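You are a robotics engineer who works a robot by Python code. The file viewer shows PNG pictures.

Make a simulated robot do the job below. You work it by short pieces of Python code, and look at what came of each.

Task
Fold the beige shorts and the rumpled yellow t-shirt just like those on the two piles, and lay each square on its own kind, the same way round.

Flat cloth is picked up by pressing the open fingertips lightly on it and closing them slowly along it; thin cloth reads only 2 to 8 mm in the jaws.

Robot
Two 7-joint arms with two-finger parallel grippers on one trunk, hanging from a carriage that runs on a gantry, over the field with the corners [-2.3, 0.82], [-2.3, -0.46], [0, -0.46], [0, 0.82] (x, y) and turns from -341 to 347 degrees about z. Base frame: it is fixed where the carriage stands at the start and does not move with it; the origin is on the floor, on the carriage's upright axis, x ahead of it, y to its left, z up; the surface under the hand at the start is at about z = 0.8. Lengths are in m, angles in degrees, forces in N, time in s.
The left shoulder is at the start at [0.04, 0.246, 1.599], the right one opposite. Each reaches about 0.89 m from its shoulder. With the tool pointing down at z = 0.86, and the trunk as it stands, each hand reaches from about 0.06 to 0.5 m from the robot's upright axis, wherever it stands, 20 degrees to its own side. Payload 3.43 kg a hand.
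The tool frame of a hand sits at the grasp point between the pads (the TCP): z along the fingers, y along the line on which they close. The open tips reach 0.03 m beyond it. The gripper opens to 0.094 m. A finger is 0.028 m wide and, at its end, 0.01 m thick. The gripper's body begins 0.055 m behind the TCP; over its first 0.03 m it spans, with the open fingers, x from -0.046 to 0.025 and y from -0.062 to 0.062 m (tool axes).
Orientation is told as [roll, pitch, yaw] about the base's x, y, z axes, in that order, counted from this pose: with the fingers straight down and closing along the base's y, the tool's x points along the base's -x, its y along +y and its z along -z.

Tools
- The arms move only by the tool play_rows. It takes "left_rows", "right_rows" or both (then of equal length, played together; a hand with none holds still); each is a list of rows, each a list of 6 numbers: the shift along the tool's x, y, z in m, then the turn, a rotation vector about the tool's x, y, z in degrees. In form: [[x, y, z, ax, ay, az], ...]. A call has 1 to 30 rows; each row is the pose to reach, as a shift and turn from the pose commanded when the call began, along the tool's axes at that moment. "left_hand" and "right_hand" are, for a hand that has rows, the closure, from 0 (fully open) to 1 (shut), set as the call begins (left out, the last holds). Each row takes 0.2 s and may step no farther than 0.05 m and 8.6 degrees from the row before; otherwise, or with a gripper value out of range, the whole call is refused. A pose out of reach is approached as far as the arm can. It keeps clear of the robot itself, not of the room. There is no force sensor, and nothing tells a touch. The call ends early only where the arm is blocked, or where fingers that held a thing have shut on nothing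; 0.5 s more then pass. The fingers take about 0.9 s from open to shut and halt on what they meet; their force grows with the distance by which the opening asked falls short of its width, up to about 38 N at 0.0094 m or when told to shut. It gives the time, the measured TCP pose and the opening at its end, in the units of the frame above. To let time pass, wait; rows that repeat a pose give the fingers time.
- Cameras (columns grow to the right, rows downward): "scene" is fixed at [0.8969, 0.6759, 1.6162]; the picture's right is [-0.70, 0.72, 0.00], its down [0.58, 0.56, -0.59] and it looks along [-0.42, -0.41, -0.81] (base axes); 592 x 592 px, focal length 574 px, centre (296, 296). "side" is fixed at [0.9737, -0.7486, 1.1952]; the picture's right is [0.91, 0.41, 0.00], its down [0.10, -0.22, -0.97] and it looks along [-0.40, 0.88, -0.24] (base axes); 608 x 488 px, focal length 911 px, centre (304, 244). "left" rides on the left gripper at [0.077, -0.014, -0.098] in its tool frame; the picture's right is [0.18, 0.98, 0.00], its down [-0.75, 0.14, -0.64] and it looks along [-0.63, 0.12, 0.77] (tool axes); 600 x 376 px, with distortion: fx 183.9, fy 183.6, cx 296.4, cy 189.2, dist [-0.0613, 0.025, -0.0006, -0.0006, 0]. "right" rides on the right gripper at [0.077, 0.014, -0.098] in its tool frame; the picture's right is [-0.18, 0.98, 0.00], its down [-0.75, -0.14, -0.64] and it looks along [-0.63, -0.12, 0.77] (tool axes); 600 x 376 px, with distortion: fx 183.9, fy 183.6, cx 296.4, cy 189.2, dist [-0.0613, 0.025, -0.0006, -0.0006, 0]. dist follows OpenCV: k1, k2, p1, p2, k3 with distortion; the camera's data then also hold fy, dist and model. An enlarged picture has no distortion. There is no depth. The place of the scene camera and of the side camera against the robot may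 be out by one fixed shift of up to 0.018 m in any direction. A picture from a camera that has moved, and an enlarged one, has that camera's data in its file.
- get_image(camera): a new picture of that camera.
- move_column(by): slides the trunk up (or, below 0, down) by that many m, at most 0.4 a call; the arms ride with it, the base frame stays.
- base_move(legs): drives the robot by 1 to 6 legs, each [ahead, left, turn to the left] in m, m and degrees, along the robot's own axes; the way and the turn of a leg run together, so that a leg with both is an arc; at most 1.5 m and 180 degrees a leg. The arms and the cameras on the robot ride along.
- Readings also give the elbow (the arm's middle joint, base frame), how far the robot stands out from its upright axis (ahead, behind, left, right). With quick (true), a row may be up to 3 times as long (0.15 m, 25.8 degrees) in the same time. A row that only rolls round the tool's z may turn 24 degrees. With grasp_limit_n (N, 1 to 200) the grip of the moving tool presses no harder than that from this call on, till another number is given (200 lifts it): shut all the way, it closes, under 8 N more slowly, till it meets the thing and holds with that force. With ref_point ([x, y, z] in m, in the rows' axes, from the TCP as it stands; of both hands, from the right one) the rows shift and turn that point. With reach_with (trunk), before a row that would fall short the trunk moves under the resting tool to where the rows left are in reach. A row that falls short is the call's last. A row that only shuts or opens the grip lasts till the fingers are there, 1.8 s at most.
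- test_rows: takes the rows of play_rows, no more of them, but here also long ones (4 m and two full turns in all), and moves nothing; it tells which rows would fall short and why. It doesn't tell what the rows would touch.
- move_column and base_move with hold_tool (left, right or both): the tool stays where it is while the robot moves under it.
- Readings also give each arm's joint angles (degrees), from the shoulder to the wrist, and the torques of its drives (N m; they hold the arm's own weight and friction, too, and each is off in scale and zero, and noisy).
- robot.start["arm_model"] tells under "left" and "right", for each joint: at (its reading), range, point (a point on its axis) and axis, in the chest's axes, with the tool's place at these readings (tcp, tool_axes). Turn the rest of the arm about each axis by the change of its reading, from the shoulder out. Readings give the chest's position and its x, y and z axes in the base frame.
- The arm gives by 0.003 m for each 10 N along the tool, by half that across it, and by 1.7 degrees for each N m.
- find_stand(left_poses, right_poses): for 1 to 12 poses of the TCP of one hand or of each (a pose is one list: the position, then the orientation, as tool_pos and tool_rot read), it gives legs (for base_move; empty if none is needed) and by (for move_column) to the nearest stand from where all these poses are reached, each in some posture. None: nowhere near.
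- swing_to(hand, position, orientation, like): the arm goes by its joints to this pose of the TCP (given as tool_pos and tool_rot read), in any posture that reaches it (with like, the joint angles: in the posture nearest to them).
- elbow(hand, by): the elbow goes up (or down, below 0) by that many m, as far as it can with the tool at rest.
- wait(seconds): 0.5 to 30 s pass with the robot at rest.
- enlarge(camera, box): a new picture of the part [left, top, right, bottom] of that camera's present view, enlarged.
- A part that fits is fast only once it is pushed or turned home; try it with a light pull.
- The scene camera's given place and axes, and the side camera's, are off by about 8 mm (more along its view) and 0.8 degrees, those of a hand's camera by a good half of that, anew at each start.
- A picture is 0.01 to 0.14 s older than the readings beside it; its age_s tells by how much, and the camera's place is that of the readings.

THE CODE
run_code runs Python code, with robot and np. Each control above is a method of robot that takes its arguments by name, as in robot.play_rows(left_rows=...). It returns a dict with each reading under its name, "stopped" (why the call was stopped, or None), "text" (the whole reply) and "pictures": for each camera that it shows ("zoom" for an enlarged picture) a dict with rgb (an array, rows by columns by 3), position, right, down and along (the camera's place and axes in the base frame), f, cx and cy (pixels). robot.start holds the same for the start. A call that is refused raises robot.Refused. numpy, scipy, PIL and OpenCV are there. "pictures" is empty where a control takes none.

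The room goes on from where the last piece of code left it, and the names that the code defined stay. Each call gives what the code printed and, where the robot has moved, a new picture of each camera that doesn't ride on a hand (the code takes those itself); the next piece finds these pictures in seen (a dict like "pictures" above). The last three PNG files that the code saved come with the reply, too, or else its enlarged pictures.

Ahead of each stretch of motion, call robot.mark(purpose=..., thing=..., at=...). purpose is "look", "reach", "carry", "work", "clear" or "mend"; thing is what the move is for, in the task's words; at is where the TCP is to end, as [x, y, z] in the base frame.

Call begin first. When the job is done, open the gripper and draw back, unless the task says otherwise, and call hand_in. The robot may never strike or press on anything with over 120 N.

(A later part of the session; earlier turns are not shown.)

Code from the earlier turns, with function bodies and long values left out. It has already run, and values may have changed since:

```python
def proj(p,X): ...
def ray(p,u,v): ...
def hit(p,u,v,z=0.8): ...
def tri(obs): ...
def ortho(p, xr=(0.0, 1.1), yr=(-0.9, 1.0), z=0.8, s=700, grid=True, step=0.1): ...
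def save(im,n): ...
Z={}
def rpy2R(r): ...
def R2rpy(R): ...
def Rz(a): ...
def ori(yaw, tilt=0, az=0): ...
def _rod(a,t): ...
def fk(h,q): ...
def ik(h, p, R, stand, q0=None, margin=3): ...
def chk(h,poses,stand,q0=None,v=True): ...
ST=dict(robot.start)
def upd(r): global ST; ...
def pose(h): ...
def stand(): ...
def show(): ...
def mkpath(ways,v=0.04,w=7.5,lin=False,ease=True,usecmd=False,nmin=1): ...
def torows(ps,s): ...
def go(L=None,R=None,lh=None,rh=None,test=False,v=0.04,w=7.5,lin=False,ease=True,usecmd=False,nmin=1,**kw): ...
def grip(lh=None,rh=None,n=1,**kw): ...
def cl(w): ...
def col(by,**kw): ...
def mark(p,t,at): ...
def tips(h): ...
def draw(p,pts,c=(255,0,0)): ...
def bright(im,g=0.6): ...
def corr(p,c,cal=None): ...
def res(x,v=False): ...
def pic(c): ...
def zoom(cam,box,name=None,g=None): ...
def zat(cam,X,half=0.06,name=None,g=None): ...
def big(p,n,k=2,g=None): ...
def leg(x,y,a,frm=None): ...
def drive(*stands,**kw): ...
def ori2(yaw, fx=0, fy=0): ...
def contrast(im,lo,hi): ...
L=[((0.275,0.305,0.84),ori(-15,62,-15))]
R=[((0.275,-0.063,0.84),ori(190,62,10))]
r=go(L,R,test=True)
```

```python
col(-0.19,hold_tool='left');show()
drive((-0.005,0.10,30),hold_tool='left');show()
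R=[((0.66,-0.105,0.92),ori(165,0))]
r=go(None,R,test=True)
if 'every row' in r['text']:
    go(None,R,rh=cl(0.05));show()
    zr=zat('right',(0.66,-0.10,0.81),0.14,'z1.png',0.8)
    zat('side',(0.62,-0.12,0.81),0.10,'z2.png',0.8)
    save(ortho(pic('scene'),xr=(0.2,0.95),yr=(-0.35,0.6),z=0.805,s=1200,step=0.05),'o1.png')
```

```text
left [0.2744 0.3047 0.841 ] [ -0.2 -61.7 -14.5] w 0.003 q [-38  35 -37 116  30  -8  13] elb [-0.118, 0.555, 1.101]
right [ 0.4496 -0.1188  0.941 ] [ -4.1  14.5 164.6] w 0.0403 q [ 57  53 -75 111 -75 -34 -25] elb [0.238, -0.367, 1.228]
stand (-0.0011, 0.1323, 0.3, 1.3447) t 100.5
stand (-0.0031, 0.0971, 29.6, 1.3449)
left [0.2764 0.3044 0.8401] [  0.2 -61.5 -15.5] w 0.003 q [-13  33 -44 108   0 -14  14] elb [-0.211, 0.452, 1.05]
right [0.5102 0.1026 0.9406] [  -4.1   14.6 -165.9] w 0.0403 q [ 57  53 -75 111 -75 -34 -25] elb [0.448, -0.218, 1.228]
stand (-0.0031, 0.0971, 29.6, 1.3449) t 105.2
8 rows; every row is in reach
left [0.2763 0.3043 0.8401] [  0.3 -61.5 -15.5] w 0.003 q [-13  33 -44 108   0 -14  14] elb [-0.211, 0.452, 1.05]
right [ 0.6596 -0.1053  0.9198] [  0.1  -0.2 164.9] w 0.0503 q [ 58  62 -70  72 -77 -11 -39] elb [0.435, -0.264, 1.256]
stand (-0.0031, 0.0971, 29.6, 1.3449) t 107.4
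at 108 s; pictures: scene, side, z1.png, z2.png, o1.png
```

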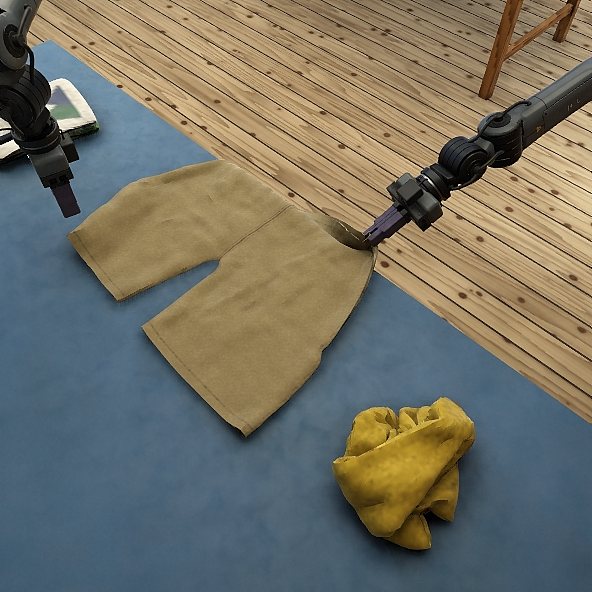

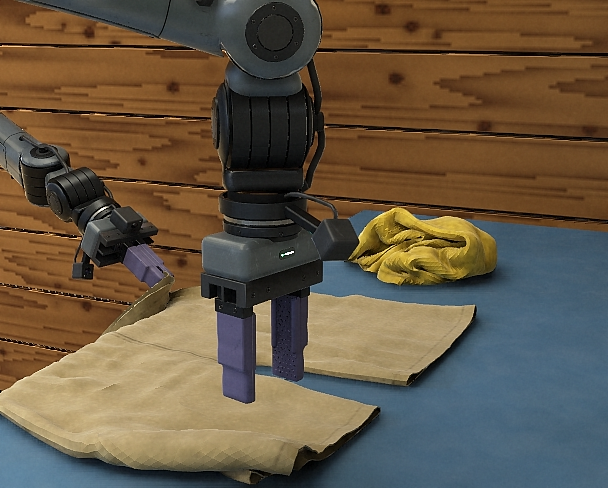

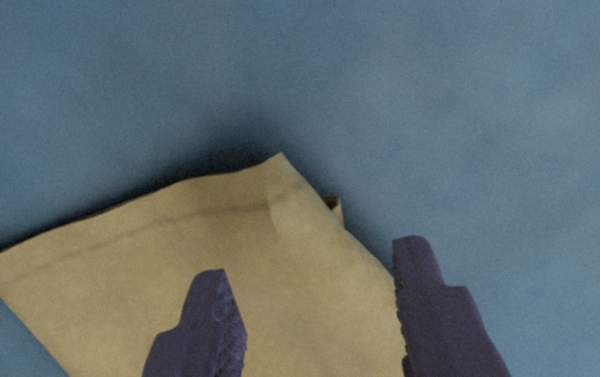

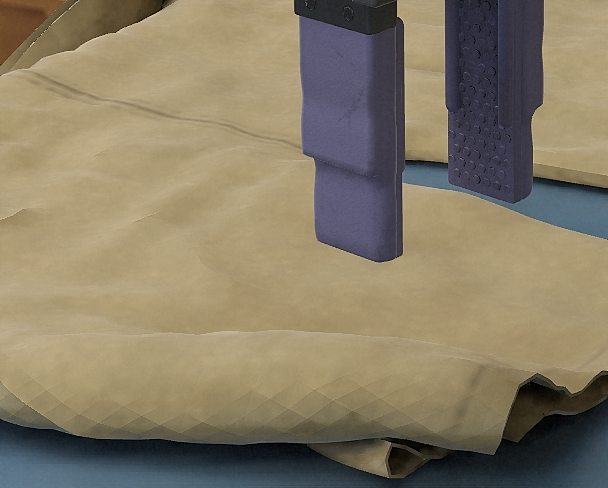

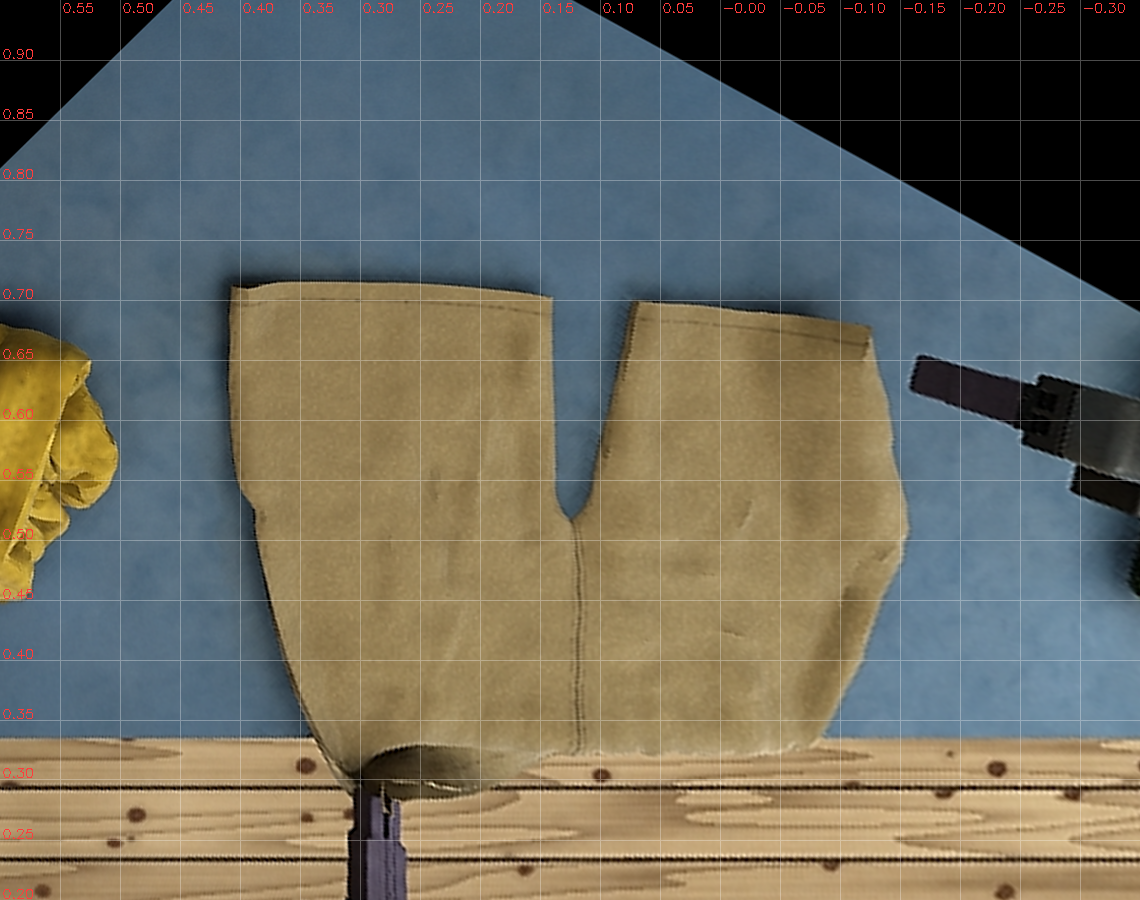

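```python
print(hit(zr,283,153,0.818),hit(zr,338,197,0.808))
go(None,[((0.664,-0.092,0.839),ori(170,0))],rh=cl(0.04),v=0.025)
grip(None,1)
L=[((0.29,0.305,0.85),ori(-30,50,-25)),((0.345,0.31,0.865),ori(-60,30,-40))]
R=[((0.675,-0.085,0.885),ori(170,8,-90)),((0.735,-0.075,0.91),ori(172,20,-80))]
r=go(L,R,test=True)
if 'every row' in r['text'] and ST['right_width']>0.0012:
    go(L,R,v=0.02);show()
    zat('side',(0.70,-0.10,0.84),0.14,'z2.png',0.8)
    save(ortho(pic('scene'),xr=(0.2,0.95),yr=(-0.35,0.6),z=0.805,s=1200,step=0.05),'o1.png')
```

```text
[ 0.6815 -0.1026  0.818 ] [ 0.65   -0.1145  0.808 ]
widths 0.003 0.0033
8 rows; every row is in reach
left [0.3448 0.3096 0.8651] [ 11.  -28.1 -62.7] w 0.003 q [ 25  26 -51  99 -59 -39  27] elb [-0.023, 0.515, 1.067]
right [ 0.7345 -0.0751  0.909 ] [ 18.9   6.1 173.2] w 0.003 q [ 72  36 -89  35 -78 -19 -52] elb [0.48, -0.11, 1.253]
stand (-0.0031, 0.097, 29.6, 1.345) t 116.5
at 117 s; pictures: scene, side, z2.png, o1.png
```

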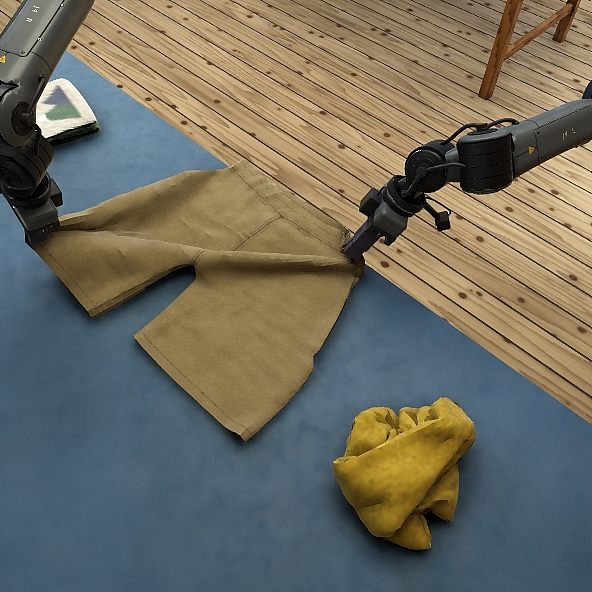

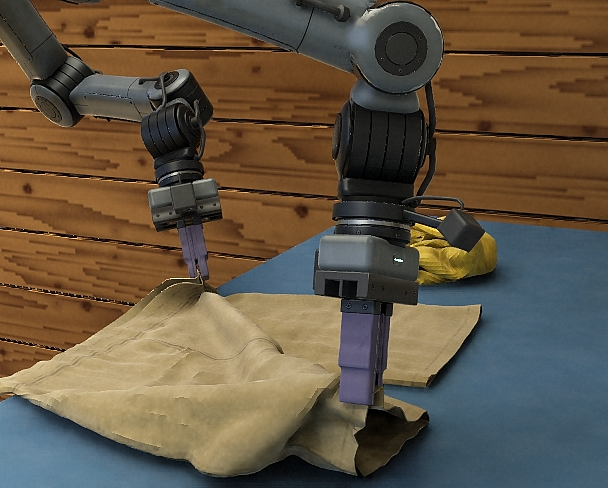

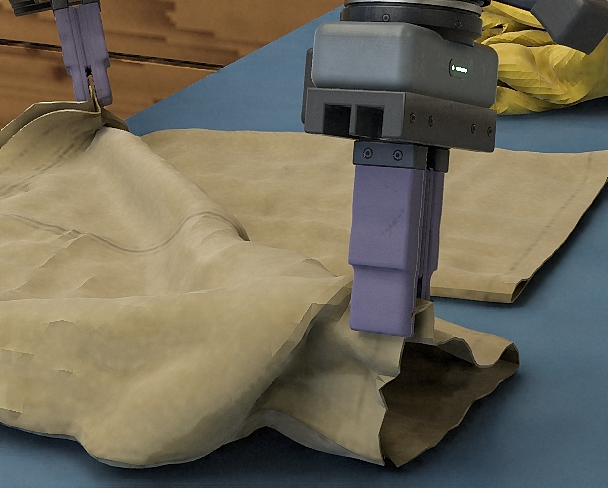

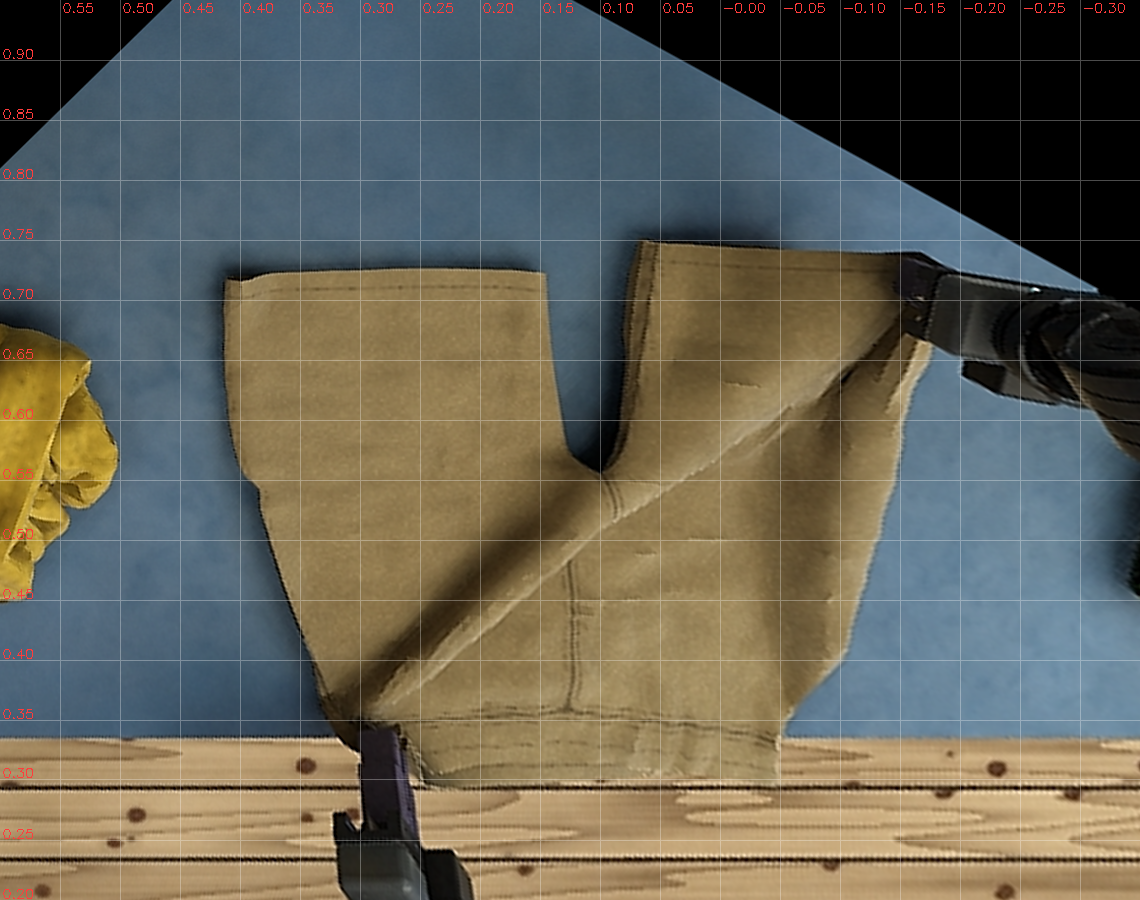

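```python
zs=zat('side',(0.73,-0.04,0.83),0.09,'z1.png',0.6)
zr=pic('right');big(zr,'r.png',g=0.7)
zs2=zat('side',(0.70,-0.10,0.84),0.14)
print(hit(zs2,395,465,0.802),hit(zs2,518,368,0.805),hit(zs2,170,465,0.803))
```

```text
[ 0.7281 -0.0591  0.802 ] [0.7526 0.0605 0.805 ] [ 0.6321 -0.1036  0.803 ]
at 117 s; pictures: z1.png, r.png
```

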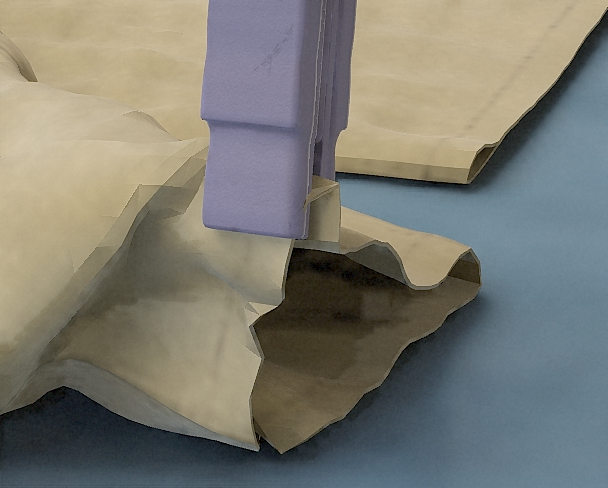

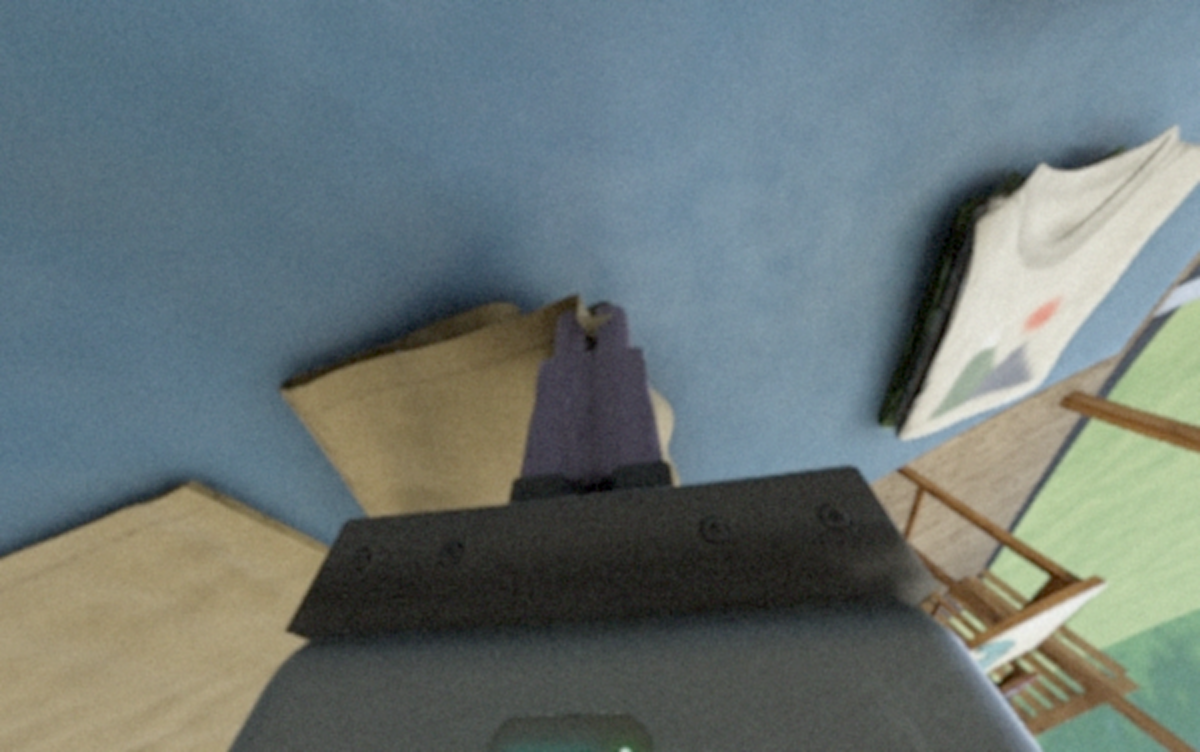

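```python
L=[((0.335,0.312,0.845),ori(-70,25,-50))]
R=[((0.725,-0.01,1.01),ori(175,20,-70))]
r=go(L,R,test=True)
if 'every row' in r['text']:
    go(L,R,v=0.03);show()
    zs=zat('side',(0.70,-0.04,0.88),0.16,'z1.png',0.6)
```

```text
5 rows; every row is in reach
left [0.3355 0.3121 0.8462] [  9.1 -23.6 -71.9] w 0.003 q [ 28  24 -54  94 -66 -37  22] elb [-0.003, 0.517, 1.072]
right [ 0.7257 -0.0102  1.0101] [ 18.3   8.2 176.3] w 0.003 q [  91   37 -111   56  -84   -5  -35] elb [0.493, -0.108, 1.337]
stand (-0.0031, 0.0971, 29.6, 1.3434) t 118.5
at 119 s; pictures: scene, side, z1.png
```

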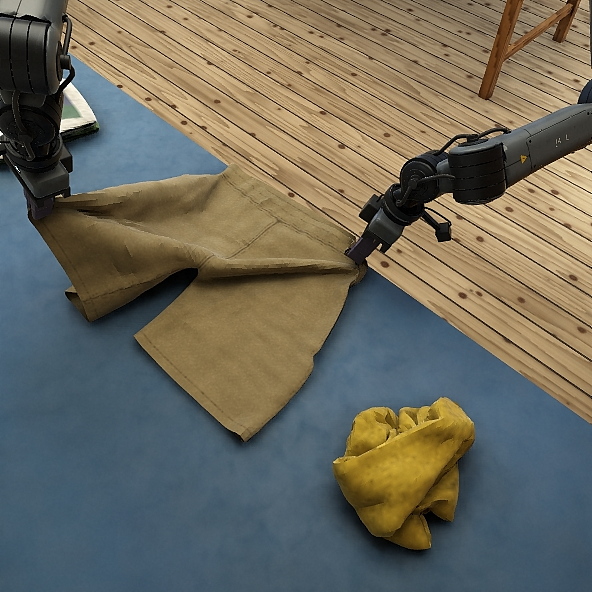

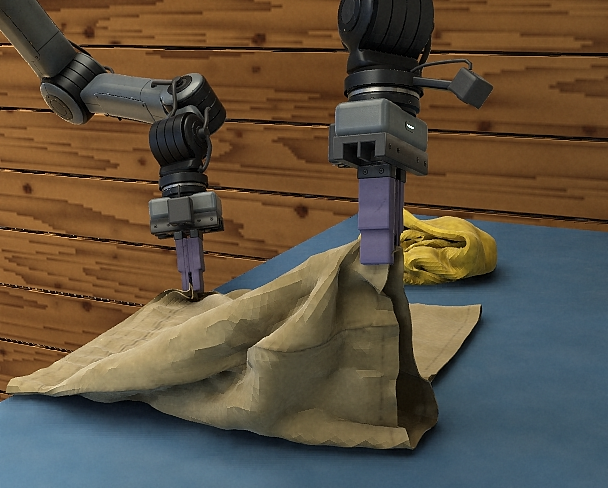

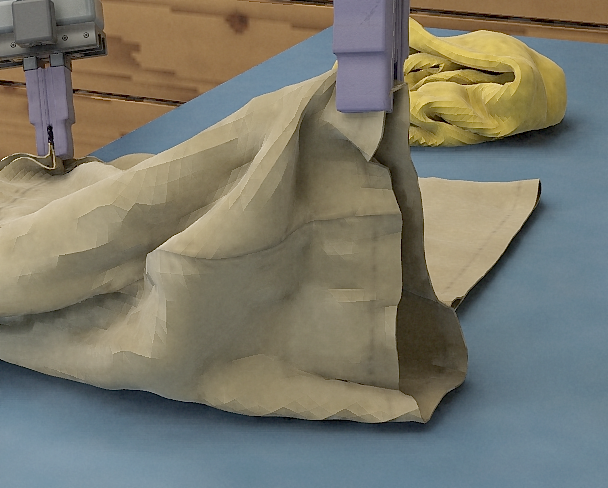

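```python
R=[((0.735,0.035,0.95),ori(175,12,-70)),((0.74,0.03,0.865),ori(178,5,-30))]
r=go(None,R,test=True)
if 'every row' in r['text']:
    go(None,R,v=0.025)
    go(None,[((0.74,0.025,0.90),ori(178,5,-30)),((0.735,-0.04,0.94),ori(178,5,-30))],rh=cl(0.04),v=0.02);show()
    zs=zat('side',(0.68,-0.04,0.84),0.16,'z1.png',0.6)
    zr=zat('right',(0.70,-0.03,0.82),0.18,'z2.png',0.7)
    save(ortho(pic('scene'),xr=(0.2,0.95),yr=(-0.35,0.6),z=0.805,s=1200,step=0.05),'o1.png')
```

```text
6 rows; every row is in reach
left [0.3355 0.3122 0.8459] [  9.1 -23.6 -71.9] w 0.003 q [ 28  24 -54  94 -65 -37  22] elb [-0.003, 0.516, 1.073]
right [ 0.7349 -0.0404  0.9399] [  2.3   4.3 178. ] w 0.04 q [  85   46 -112   56  -65    6  -44] elb [0.485, -0.163, 1.311]
stand (-0.0031, 0.0971, 29.6, 1.3449) t 123.0
at 123 s; pictures: scene, side, z1.png, z2.png, o1.png
```

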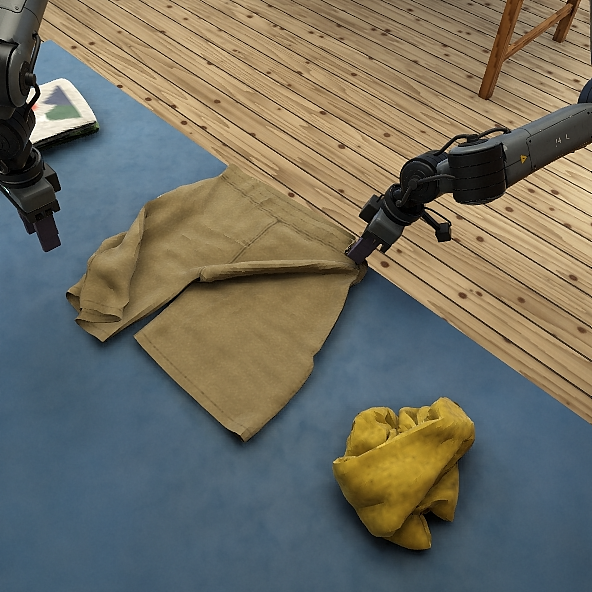

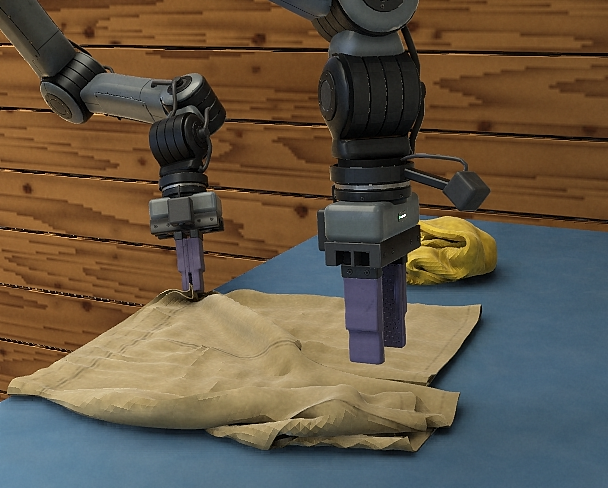

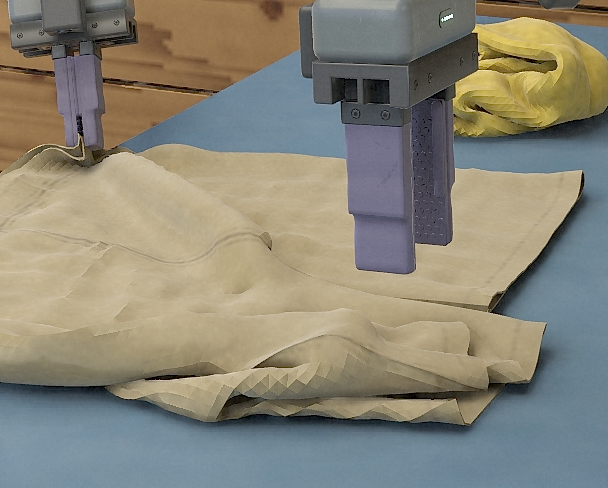

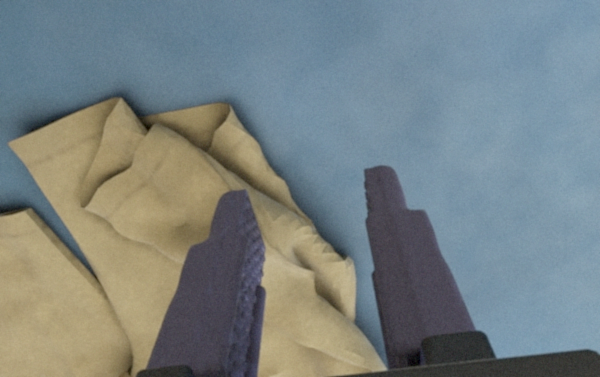

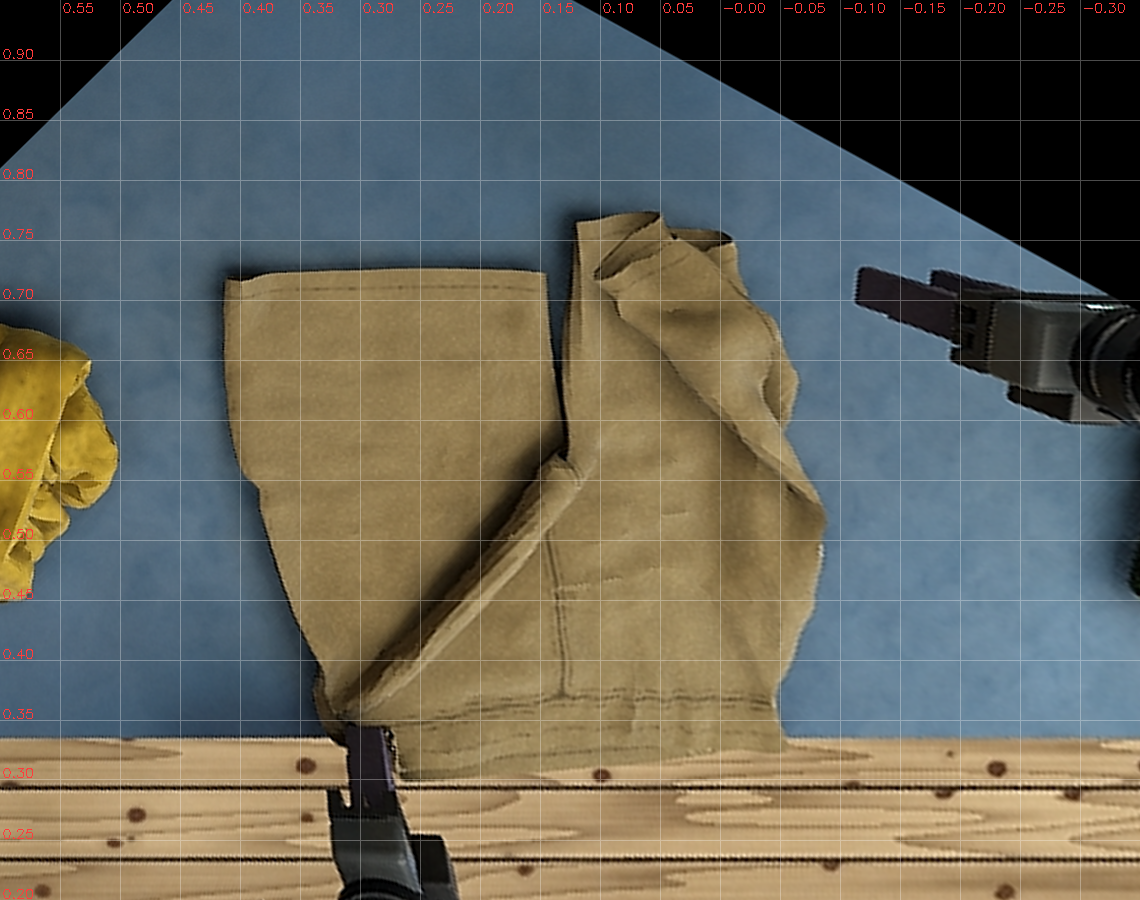

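```python
zs=zat('side',(0.72,0.02,0.82),0.07,'z1.png',0.7)
zr=zat('right',(0.73,0.02,0.82),0.08,'z2.png',0.7)
zc=zat('scene',(0.70,0.02,0.82),0.08,'z3.png',0.7)
```

```text
at 123 s; pictures: z1.png, z2.png, z3.png
```

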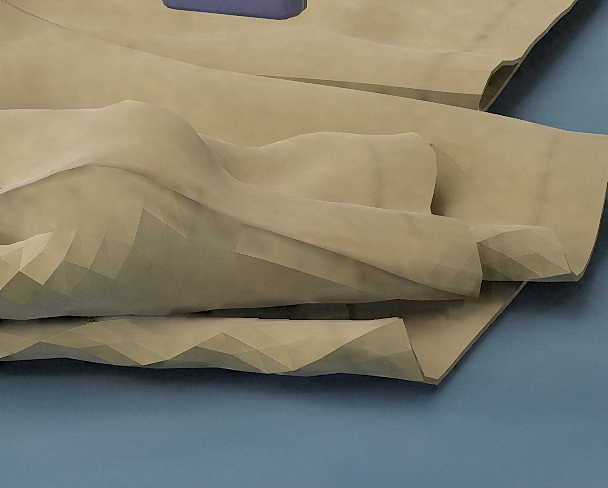

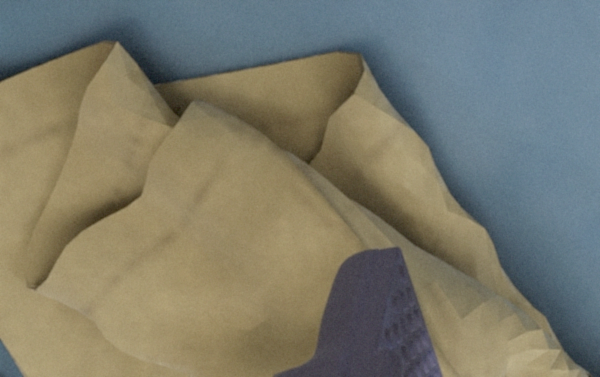

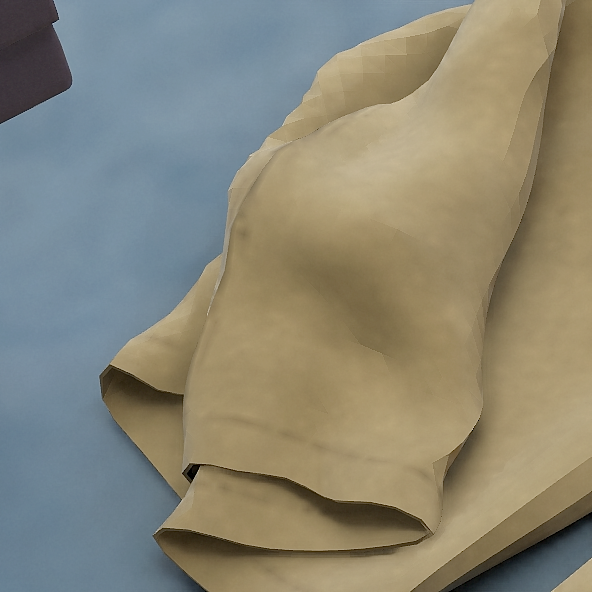

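```python
C,e=tri([(zs,478,296),(zr,192,103),(zc,186,470)]);print(C,e)
C2,e=tri([(zs,270,232),(zr,330,205)]);print(C2,e)
g=C+np.array([-0.018,-0.004,0]);g[2]=0.839
R=[((g[0],g[1],0.88),ori(208)),(g,ori(208))]
r=go(None,R,test=True)
if 'every row' in r['text']:
    go(None,R,rh=cl(0.036),v=0.025);show()
    zr2=zat('right',C,0.06,'z2.png',0.7)
```

```text
[0.7551 0.0411 0.8077] [array([ 3.2, -9.4]), array([11.3,  1.2]), array([1.6, 6.6])]
[0.7202 0.0137 0.8237] [array([28.2, 10.4]), array([12. , 23.8])]
7 rows; every row is in reach
left [0.3356 0.3122 0.8459] [  9.1 -23.6 -71.9] w 0.003 q [ 28  24 -54  94 -65 -37  22] elb [-0.003, 0.516, 1.073]
right [0.7377 0.038  0.8391] [   0.2    0.3 -151.7] w 0.0363 q [  71   17 -135   16  -49   38  -67] elb [0.456, -0.014, 1.216]
stand (-0.0031, 0.0971, 29.6, 1.3449) t 125.1
at 125 s; pictures: scene, side, z2.png
```

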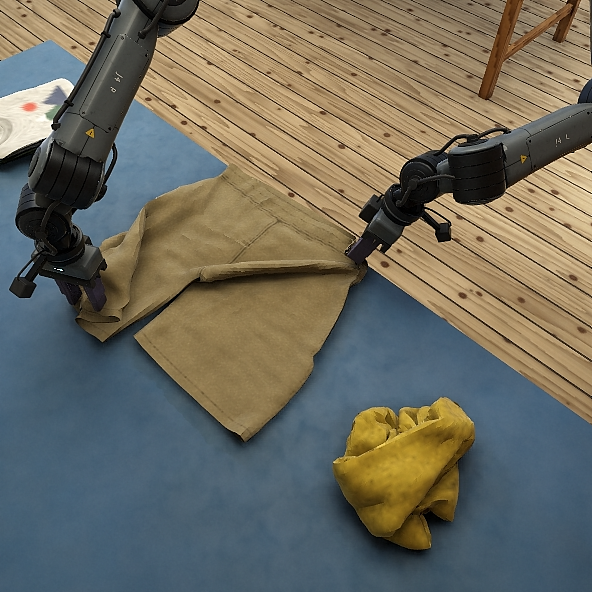

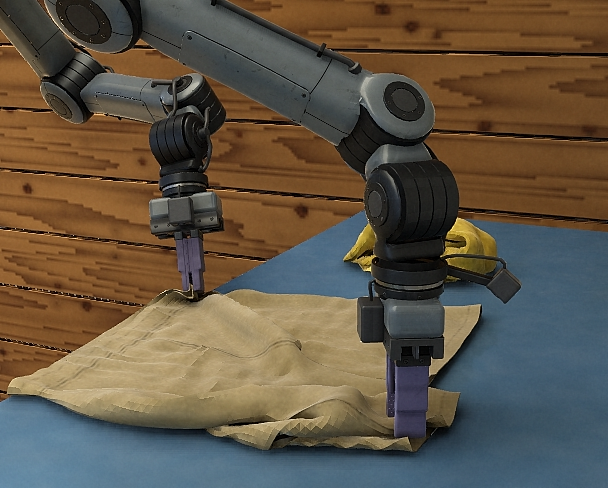

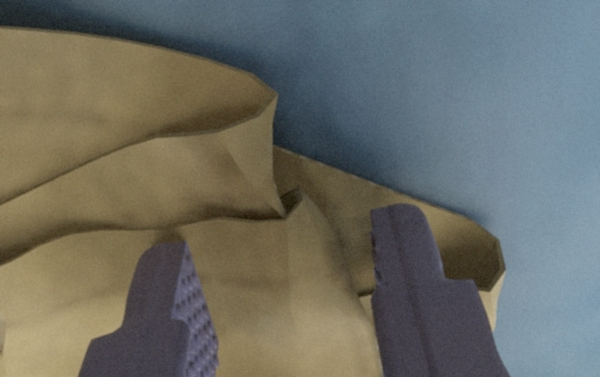

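```python
grip(None,1)
R=[((0.74,0.02,0.875),ori(203)),((0.74,-0.10,0.89),ori(185,5,-20)),((0.735,-0.195,0.86),ori(175,10,0))]
r=go(None,R,test=True)
if 'every row' in r['text'] and ST['right_width']>0.0012:
    go(None,R,v=0.025);show()
    zs=zat('side',(0.68,-0.08,0.84),0.18,'z1.png',0.7)
    save(ortho(pic('scene'),xr=(0.2,0.95),yr=(-0.35,0.6),z=0.805,s=1200,step=0.05),'o1.png')
```

```text
widths 0.003 0.0063
8 rows; every row is in reach
left [0.3354 0.3121 0.8454] [  9.1 -23.7 -72. ] w 0.003 q [ 28  24 -54  93 -65 -37  22] elb [-0.004, 0.516, 1.074]
right [ 0.733  -0.1939  0.8583] [ -1.    9.9 175.1] w 0.0026 q [ 66  60 -97  53 -51   3 -59] elb [0.444, -0.251, 1.26]
stand (-0.0031, 0.0971, 29.6, 1.3454) t 133.2
at 133 s; pictures: scene, side, z1.png, o1.png
```

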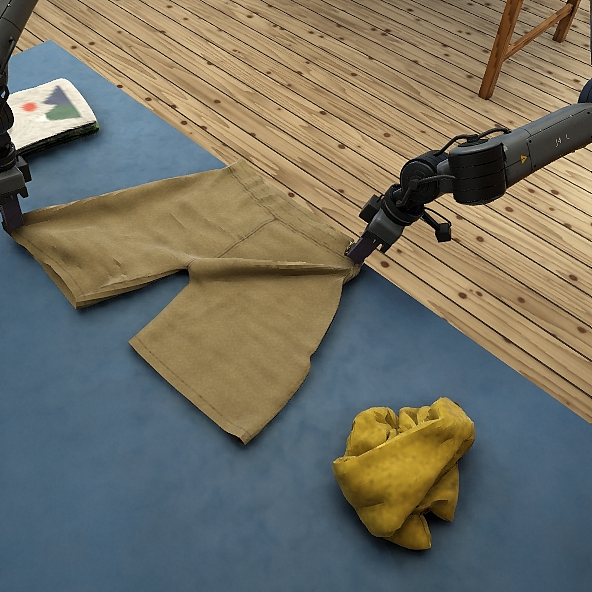

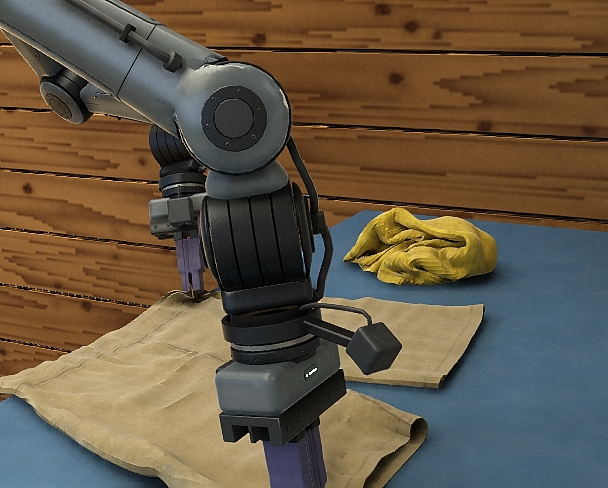

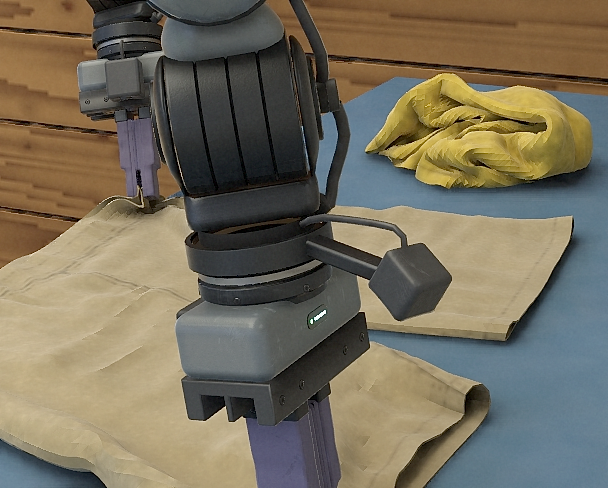

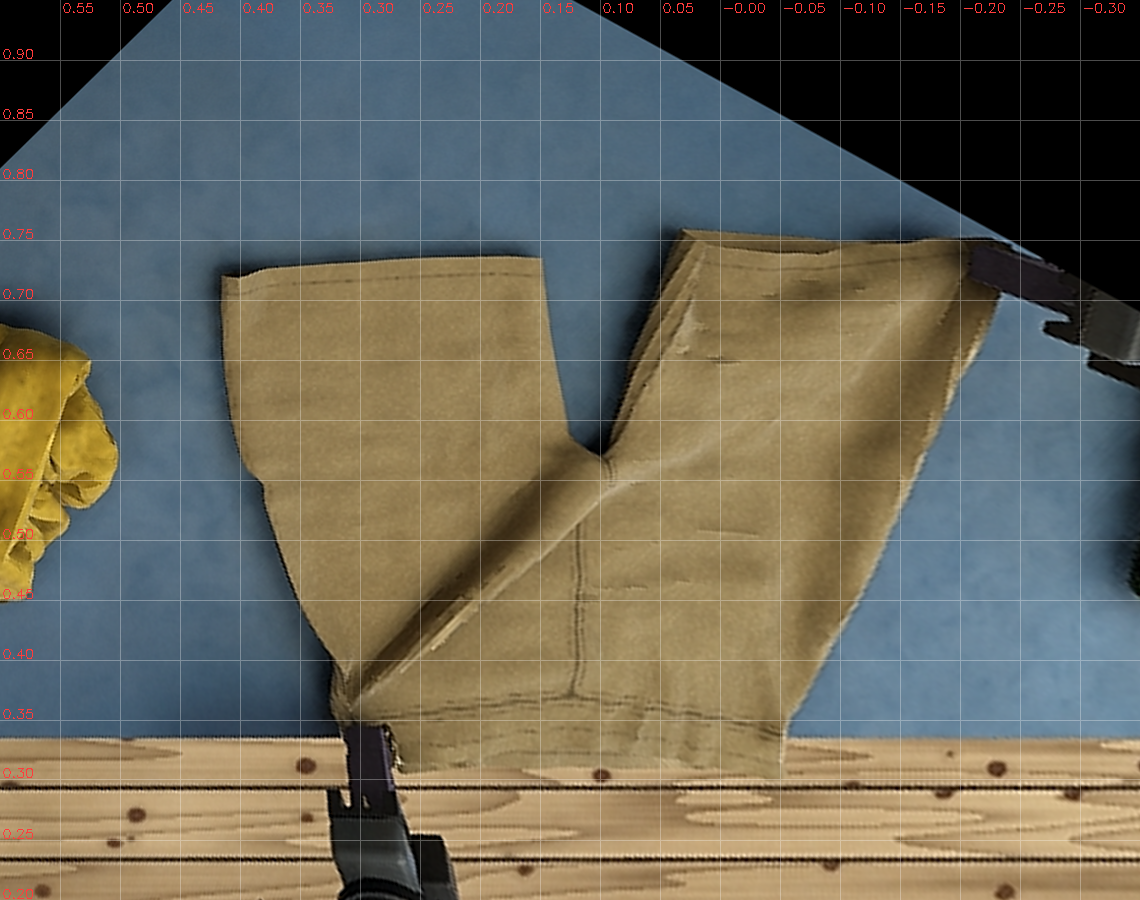

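```python
go(None,[((0.742,-0.162,0.84),ori(177,12,-50))],v=0.015)
go(None,[((0.742,-0.18,0.845),ori(177,12,-50)),((0.742,-0.20,0.875),ori(177,12,-50)),((0.70,-0.12,0.95),ori(170,5,0))],rh=cl(0.04),v=0.02);show()
save(ortho(pic('scene'),xr=(0.2,0.95),yr=(-0.35,0.6),z=0.805,s=1200,step=0.05),'o1.png')
zr=zat('right',(0.66,-0.05,0.82),0.25,'z2.png',0.7)
```

```text
left [0.3353 0.3123 0.8455] [  9.1 -23.6 -71.9] w 0.003 q [ 28  24 -54  93 -65 -37  22] elb [-0.004, 0.516, 1.074]
right [ 0.6995 -0.1195  0.9489] [ -0.4   4.9 170.3] w 0.0396 q [ 75  63 -92  71 -70  -5 -43] elb [0.446, -0.262, 1.298]
stand (-0.0031, 0.0971, 29.6, 1.3454) t 137.0
at 137 s; pictures: scene, side, o1.png, z2.png
```

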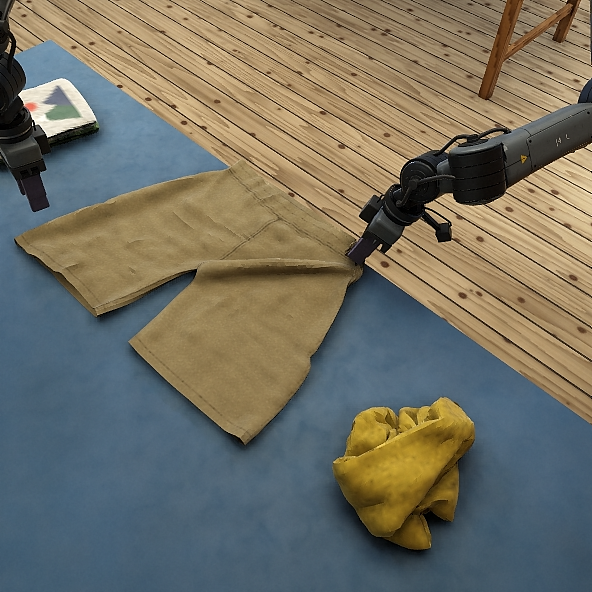

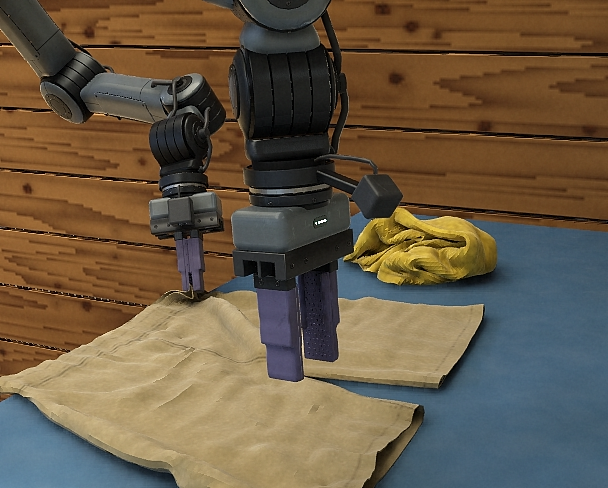

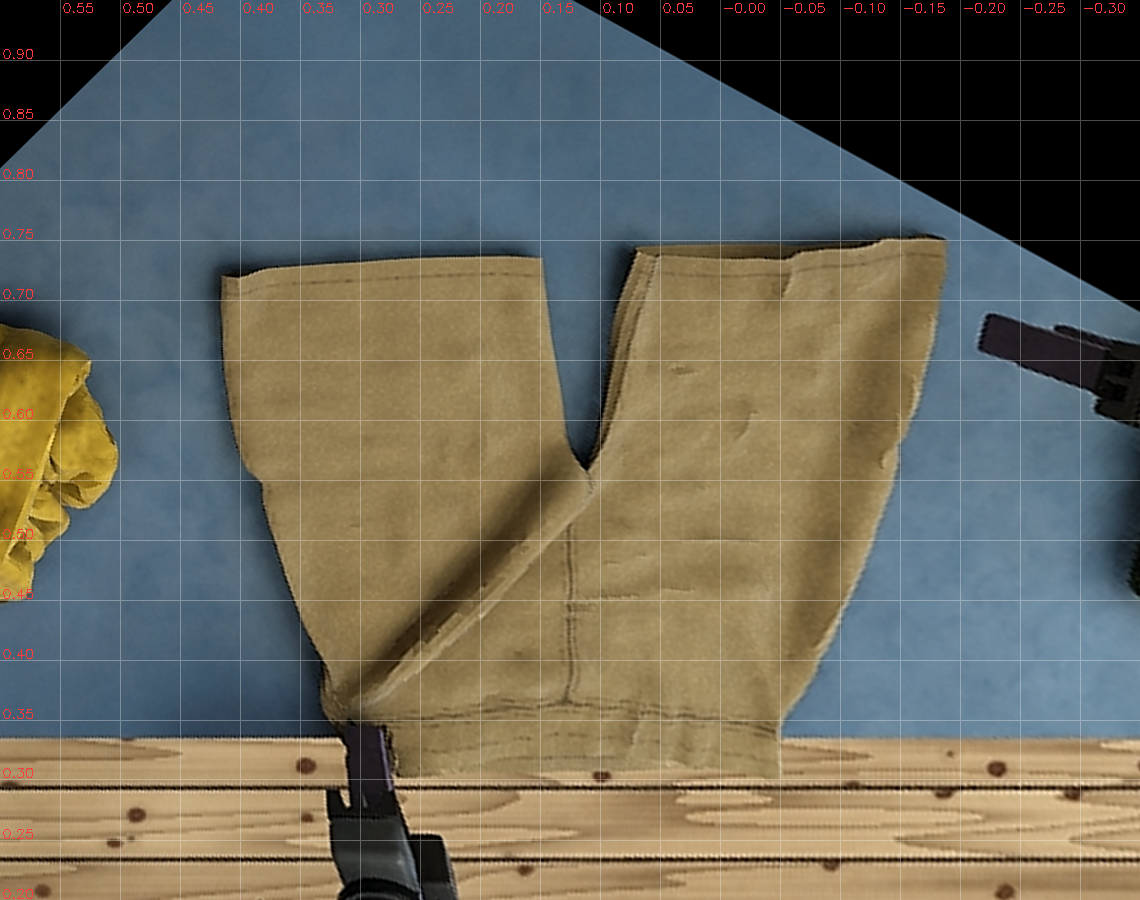

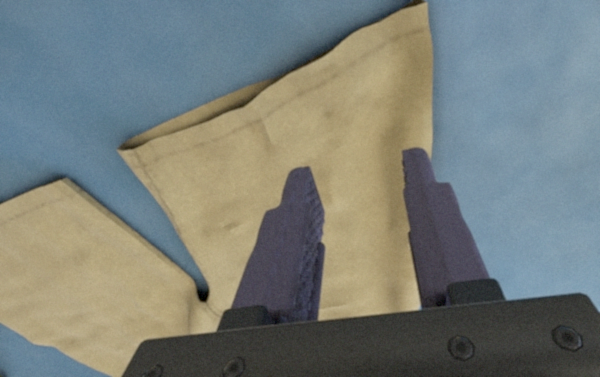

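```python
mark('reach','beige shorts',(0.70,0.40,0.833))
drive((-0.005,0.25,50),hold_tool='left');show()
R=[((0.70,0.40,0.90),ori(182))]
r=go(None,R,test=True)
if 'every row' in r['text']:
    go(None,R,rh=cl(0.034));show()
    zr=zat('right',(0.71,0.40,0.805),0.07,'z2.png',0.7)
    save(ortho(zr,xr=(0.64,0.76),yr=(0.34,0.46),z=0.807,s=5000,step=0.02),'o1.png')
```

```text
stand (-0.0092, 0.2517, 49.7, 1.3454)
left [0.3348 0.31   0.8451] [  9.4 -23.3 -72.6] w 0.003 q [ 30  -7 -72  76 -61 -47  16] elb [-0.002, 0.531, 1.063]
right [0.7285 0.2865 0.9491] [  -0.7    4.6 -169.9] w 0.0396 q [ 75  63 -92  70 -70  -4 -44] elb [0.538, 0.066, 1.298]
stand (-0.0092, 0.2517, 49.7, 1.3454) t 140.9
5 rows; every row is in reach
left [0.3348 0.31   0.8453] [  9.4 -23.3 -72.6] w 0.003 q [ 30  -7 -72  76 -61 -47  16] elb [-0.002, 0.531, 1.063]
right [0.6998 0.4008 0.8997] [   0.2   -0.1 -177.9] w 0.0337 q [ 72  40 -92  47 -71  -1 -36] elb [0.527, 0.195, 1.26]
stand (-0.0092, 0.2518, 49.7, 1.3454) t 142.4
at 142 s; pictures: scene, side, z2.png, o1.png
```

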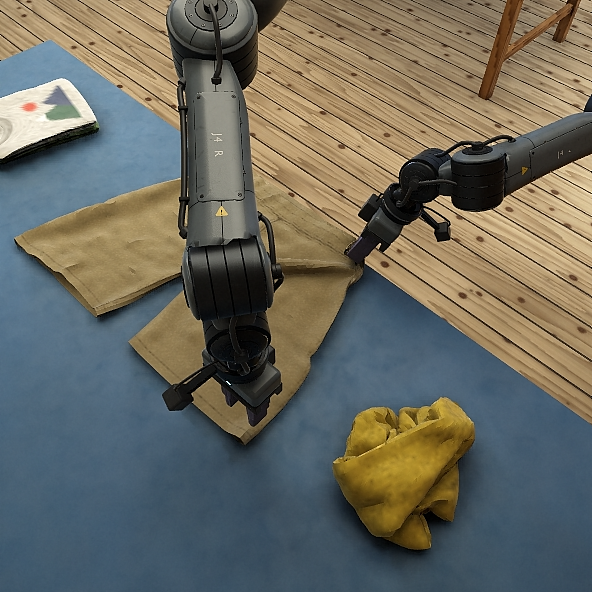

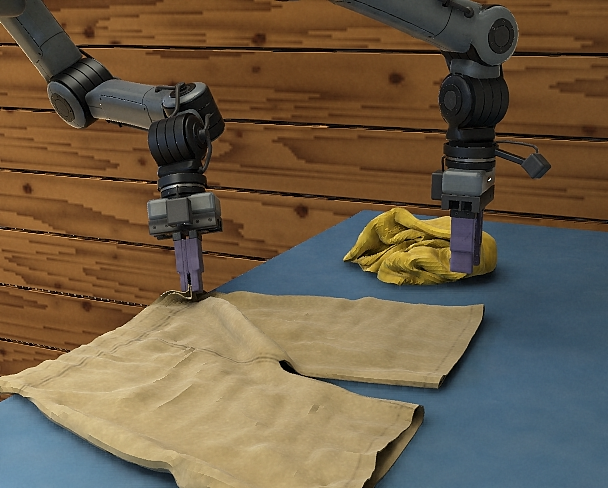

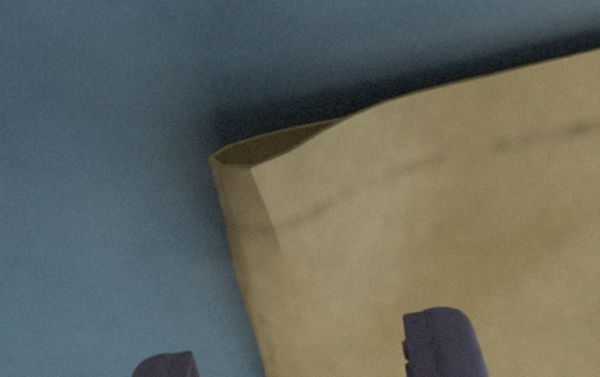

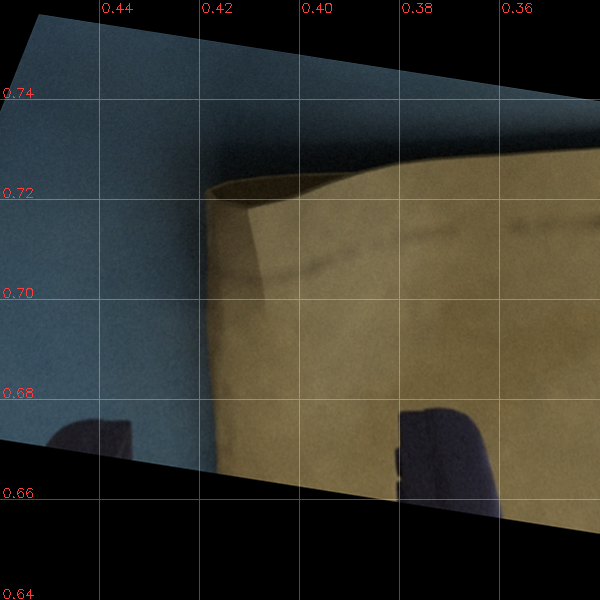

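```python
go(None,[((0.703,0.405,0.8315),ori(181))],v=0.025)
grip(None,1)
L=[((0.315,0.305,0.875),ori(-90,18,-50)),((0.31,0.26,0.935),ori(-125,15,-50))]
R=[((0.735,0.39,0.885),ori(180,8,-60)),((0.74,0.28,1.03),ori(180,10,-40))]
r=go(L,R,test=True)
if 'every row' in r['text'] and ST['right_width']>0.0012:
    mark('work','beige shorts',(0.738,-0.155,0.85))
    go(L,R,v=0.03);show()
```

```text
widths 0.003 0.0026
9 rows; every row is in reach
right off by [-0.0023 -0.0018 -0.0043]
left [0.3079 0.2596 0.9347] [  14.5   -3.6 -125.6] w 0.003 q [ 60 -19 -96  86 -75 -29  14] elb [0.112, 0.554, 1.189]
right [0.7377 0.2782 1.0257] [   6.3    7.3 -179.2] w 0.0026 q [  96   62 -110   74  -79   -3  -28] elb [0.544, 0.081, 1.352]
stand (-0.0092, 0.2518, 49.7, 1.3443) t 147.1
at 147 s; pictures: scene, side
```

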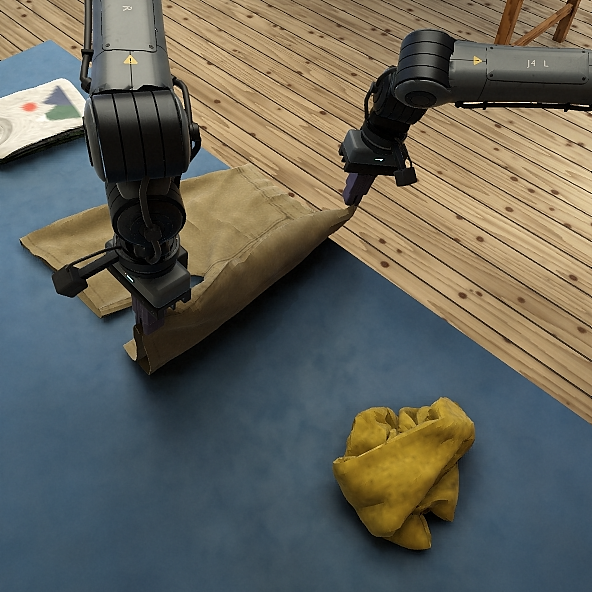

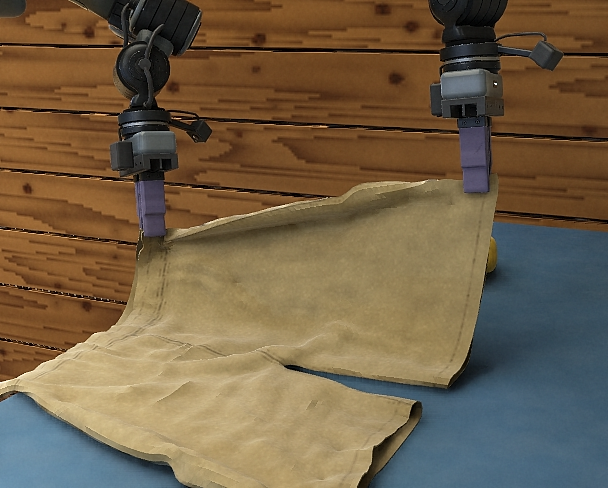

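```python
drive((-0.009,0.015,49.7));show()
L=[((0.305,-0.015,0.90),ori(-160,6,-20)),((0.305,-0.03,0.86),ori(-180,5,20))]
R=[((0.738,-0.08,0.94),ori(179,12,70)),((0.738,-0.14,0.865),ori(178,25,85))]
r=go(L,R,test=True)
if 'every row' in r['text']:
    go(L,R,v=0.03);show()
    save(ortho(pic('scene'),xr=(0.2,0.85),yr=(-0.3,0.3),z=0.808,s=1500,step=0.05),'o1.png')
    big(pic('right'),'r.png',g=0.8);big(pic('left'),'l.png',g=0.8)
```

```text
stand (-0.0072, 0.0147, 49.8, 1.3445)
left [0.3084 0.0261 0.9348] [  14.5   -3.7 -125.6] w 0.003 q [ 60 -19 -96  85 -75 -29  14] elb [0.111, 0.321, 1.189]
right [0.7376 0.0454 1.0259] [   6.4    7.3 -179.2] w 0.0026 q [  96   61 -110   74  -79   -3  -28] elb [0.543, -0.152, 1.352]
stand (-0.0072, 0.0147, 49.8, 1.3445) t 151.7
9 rows; left hand would fall short: row 3, 4, 5, 6, 7, 8, 9 (row 3: the arm would meet the robot's body; short by 0.008 m and 5.0 degrees; no clear posture reaches the last pose from here; it does with the tool turned by [0.0, -30.0, -1.0] degrees about the base axes; with reach_with the robot looks for a place from which the rows are in reach)
at 152 s; pictures: scene, side
```

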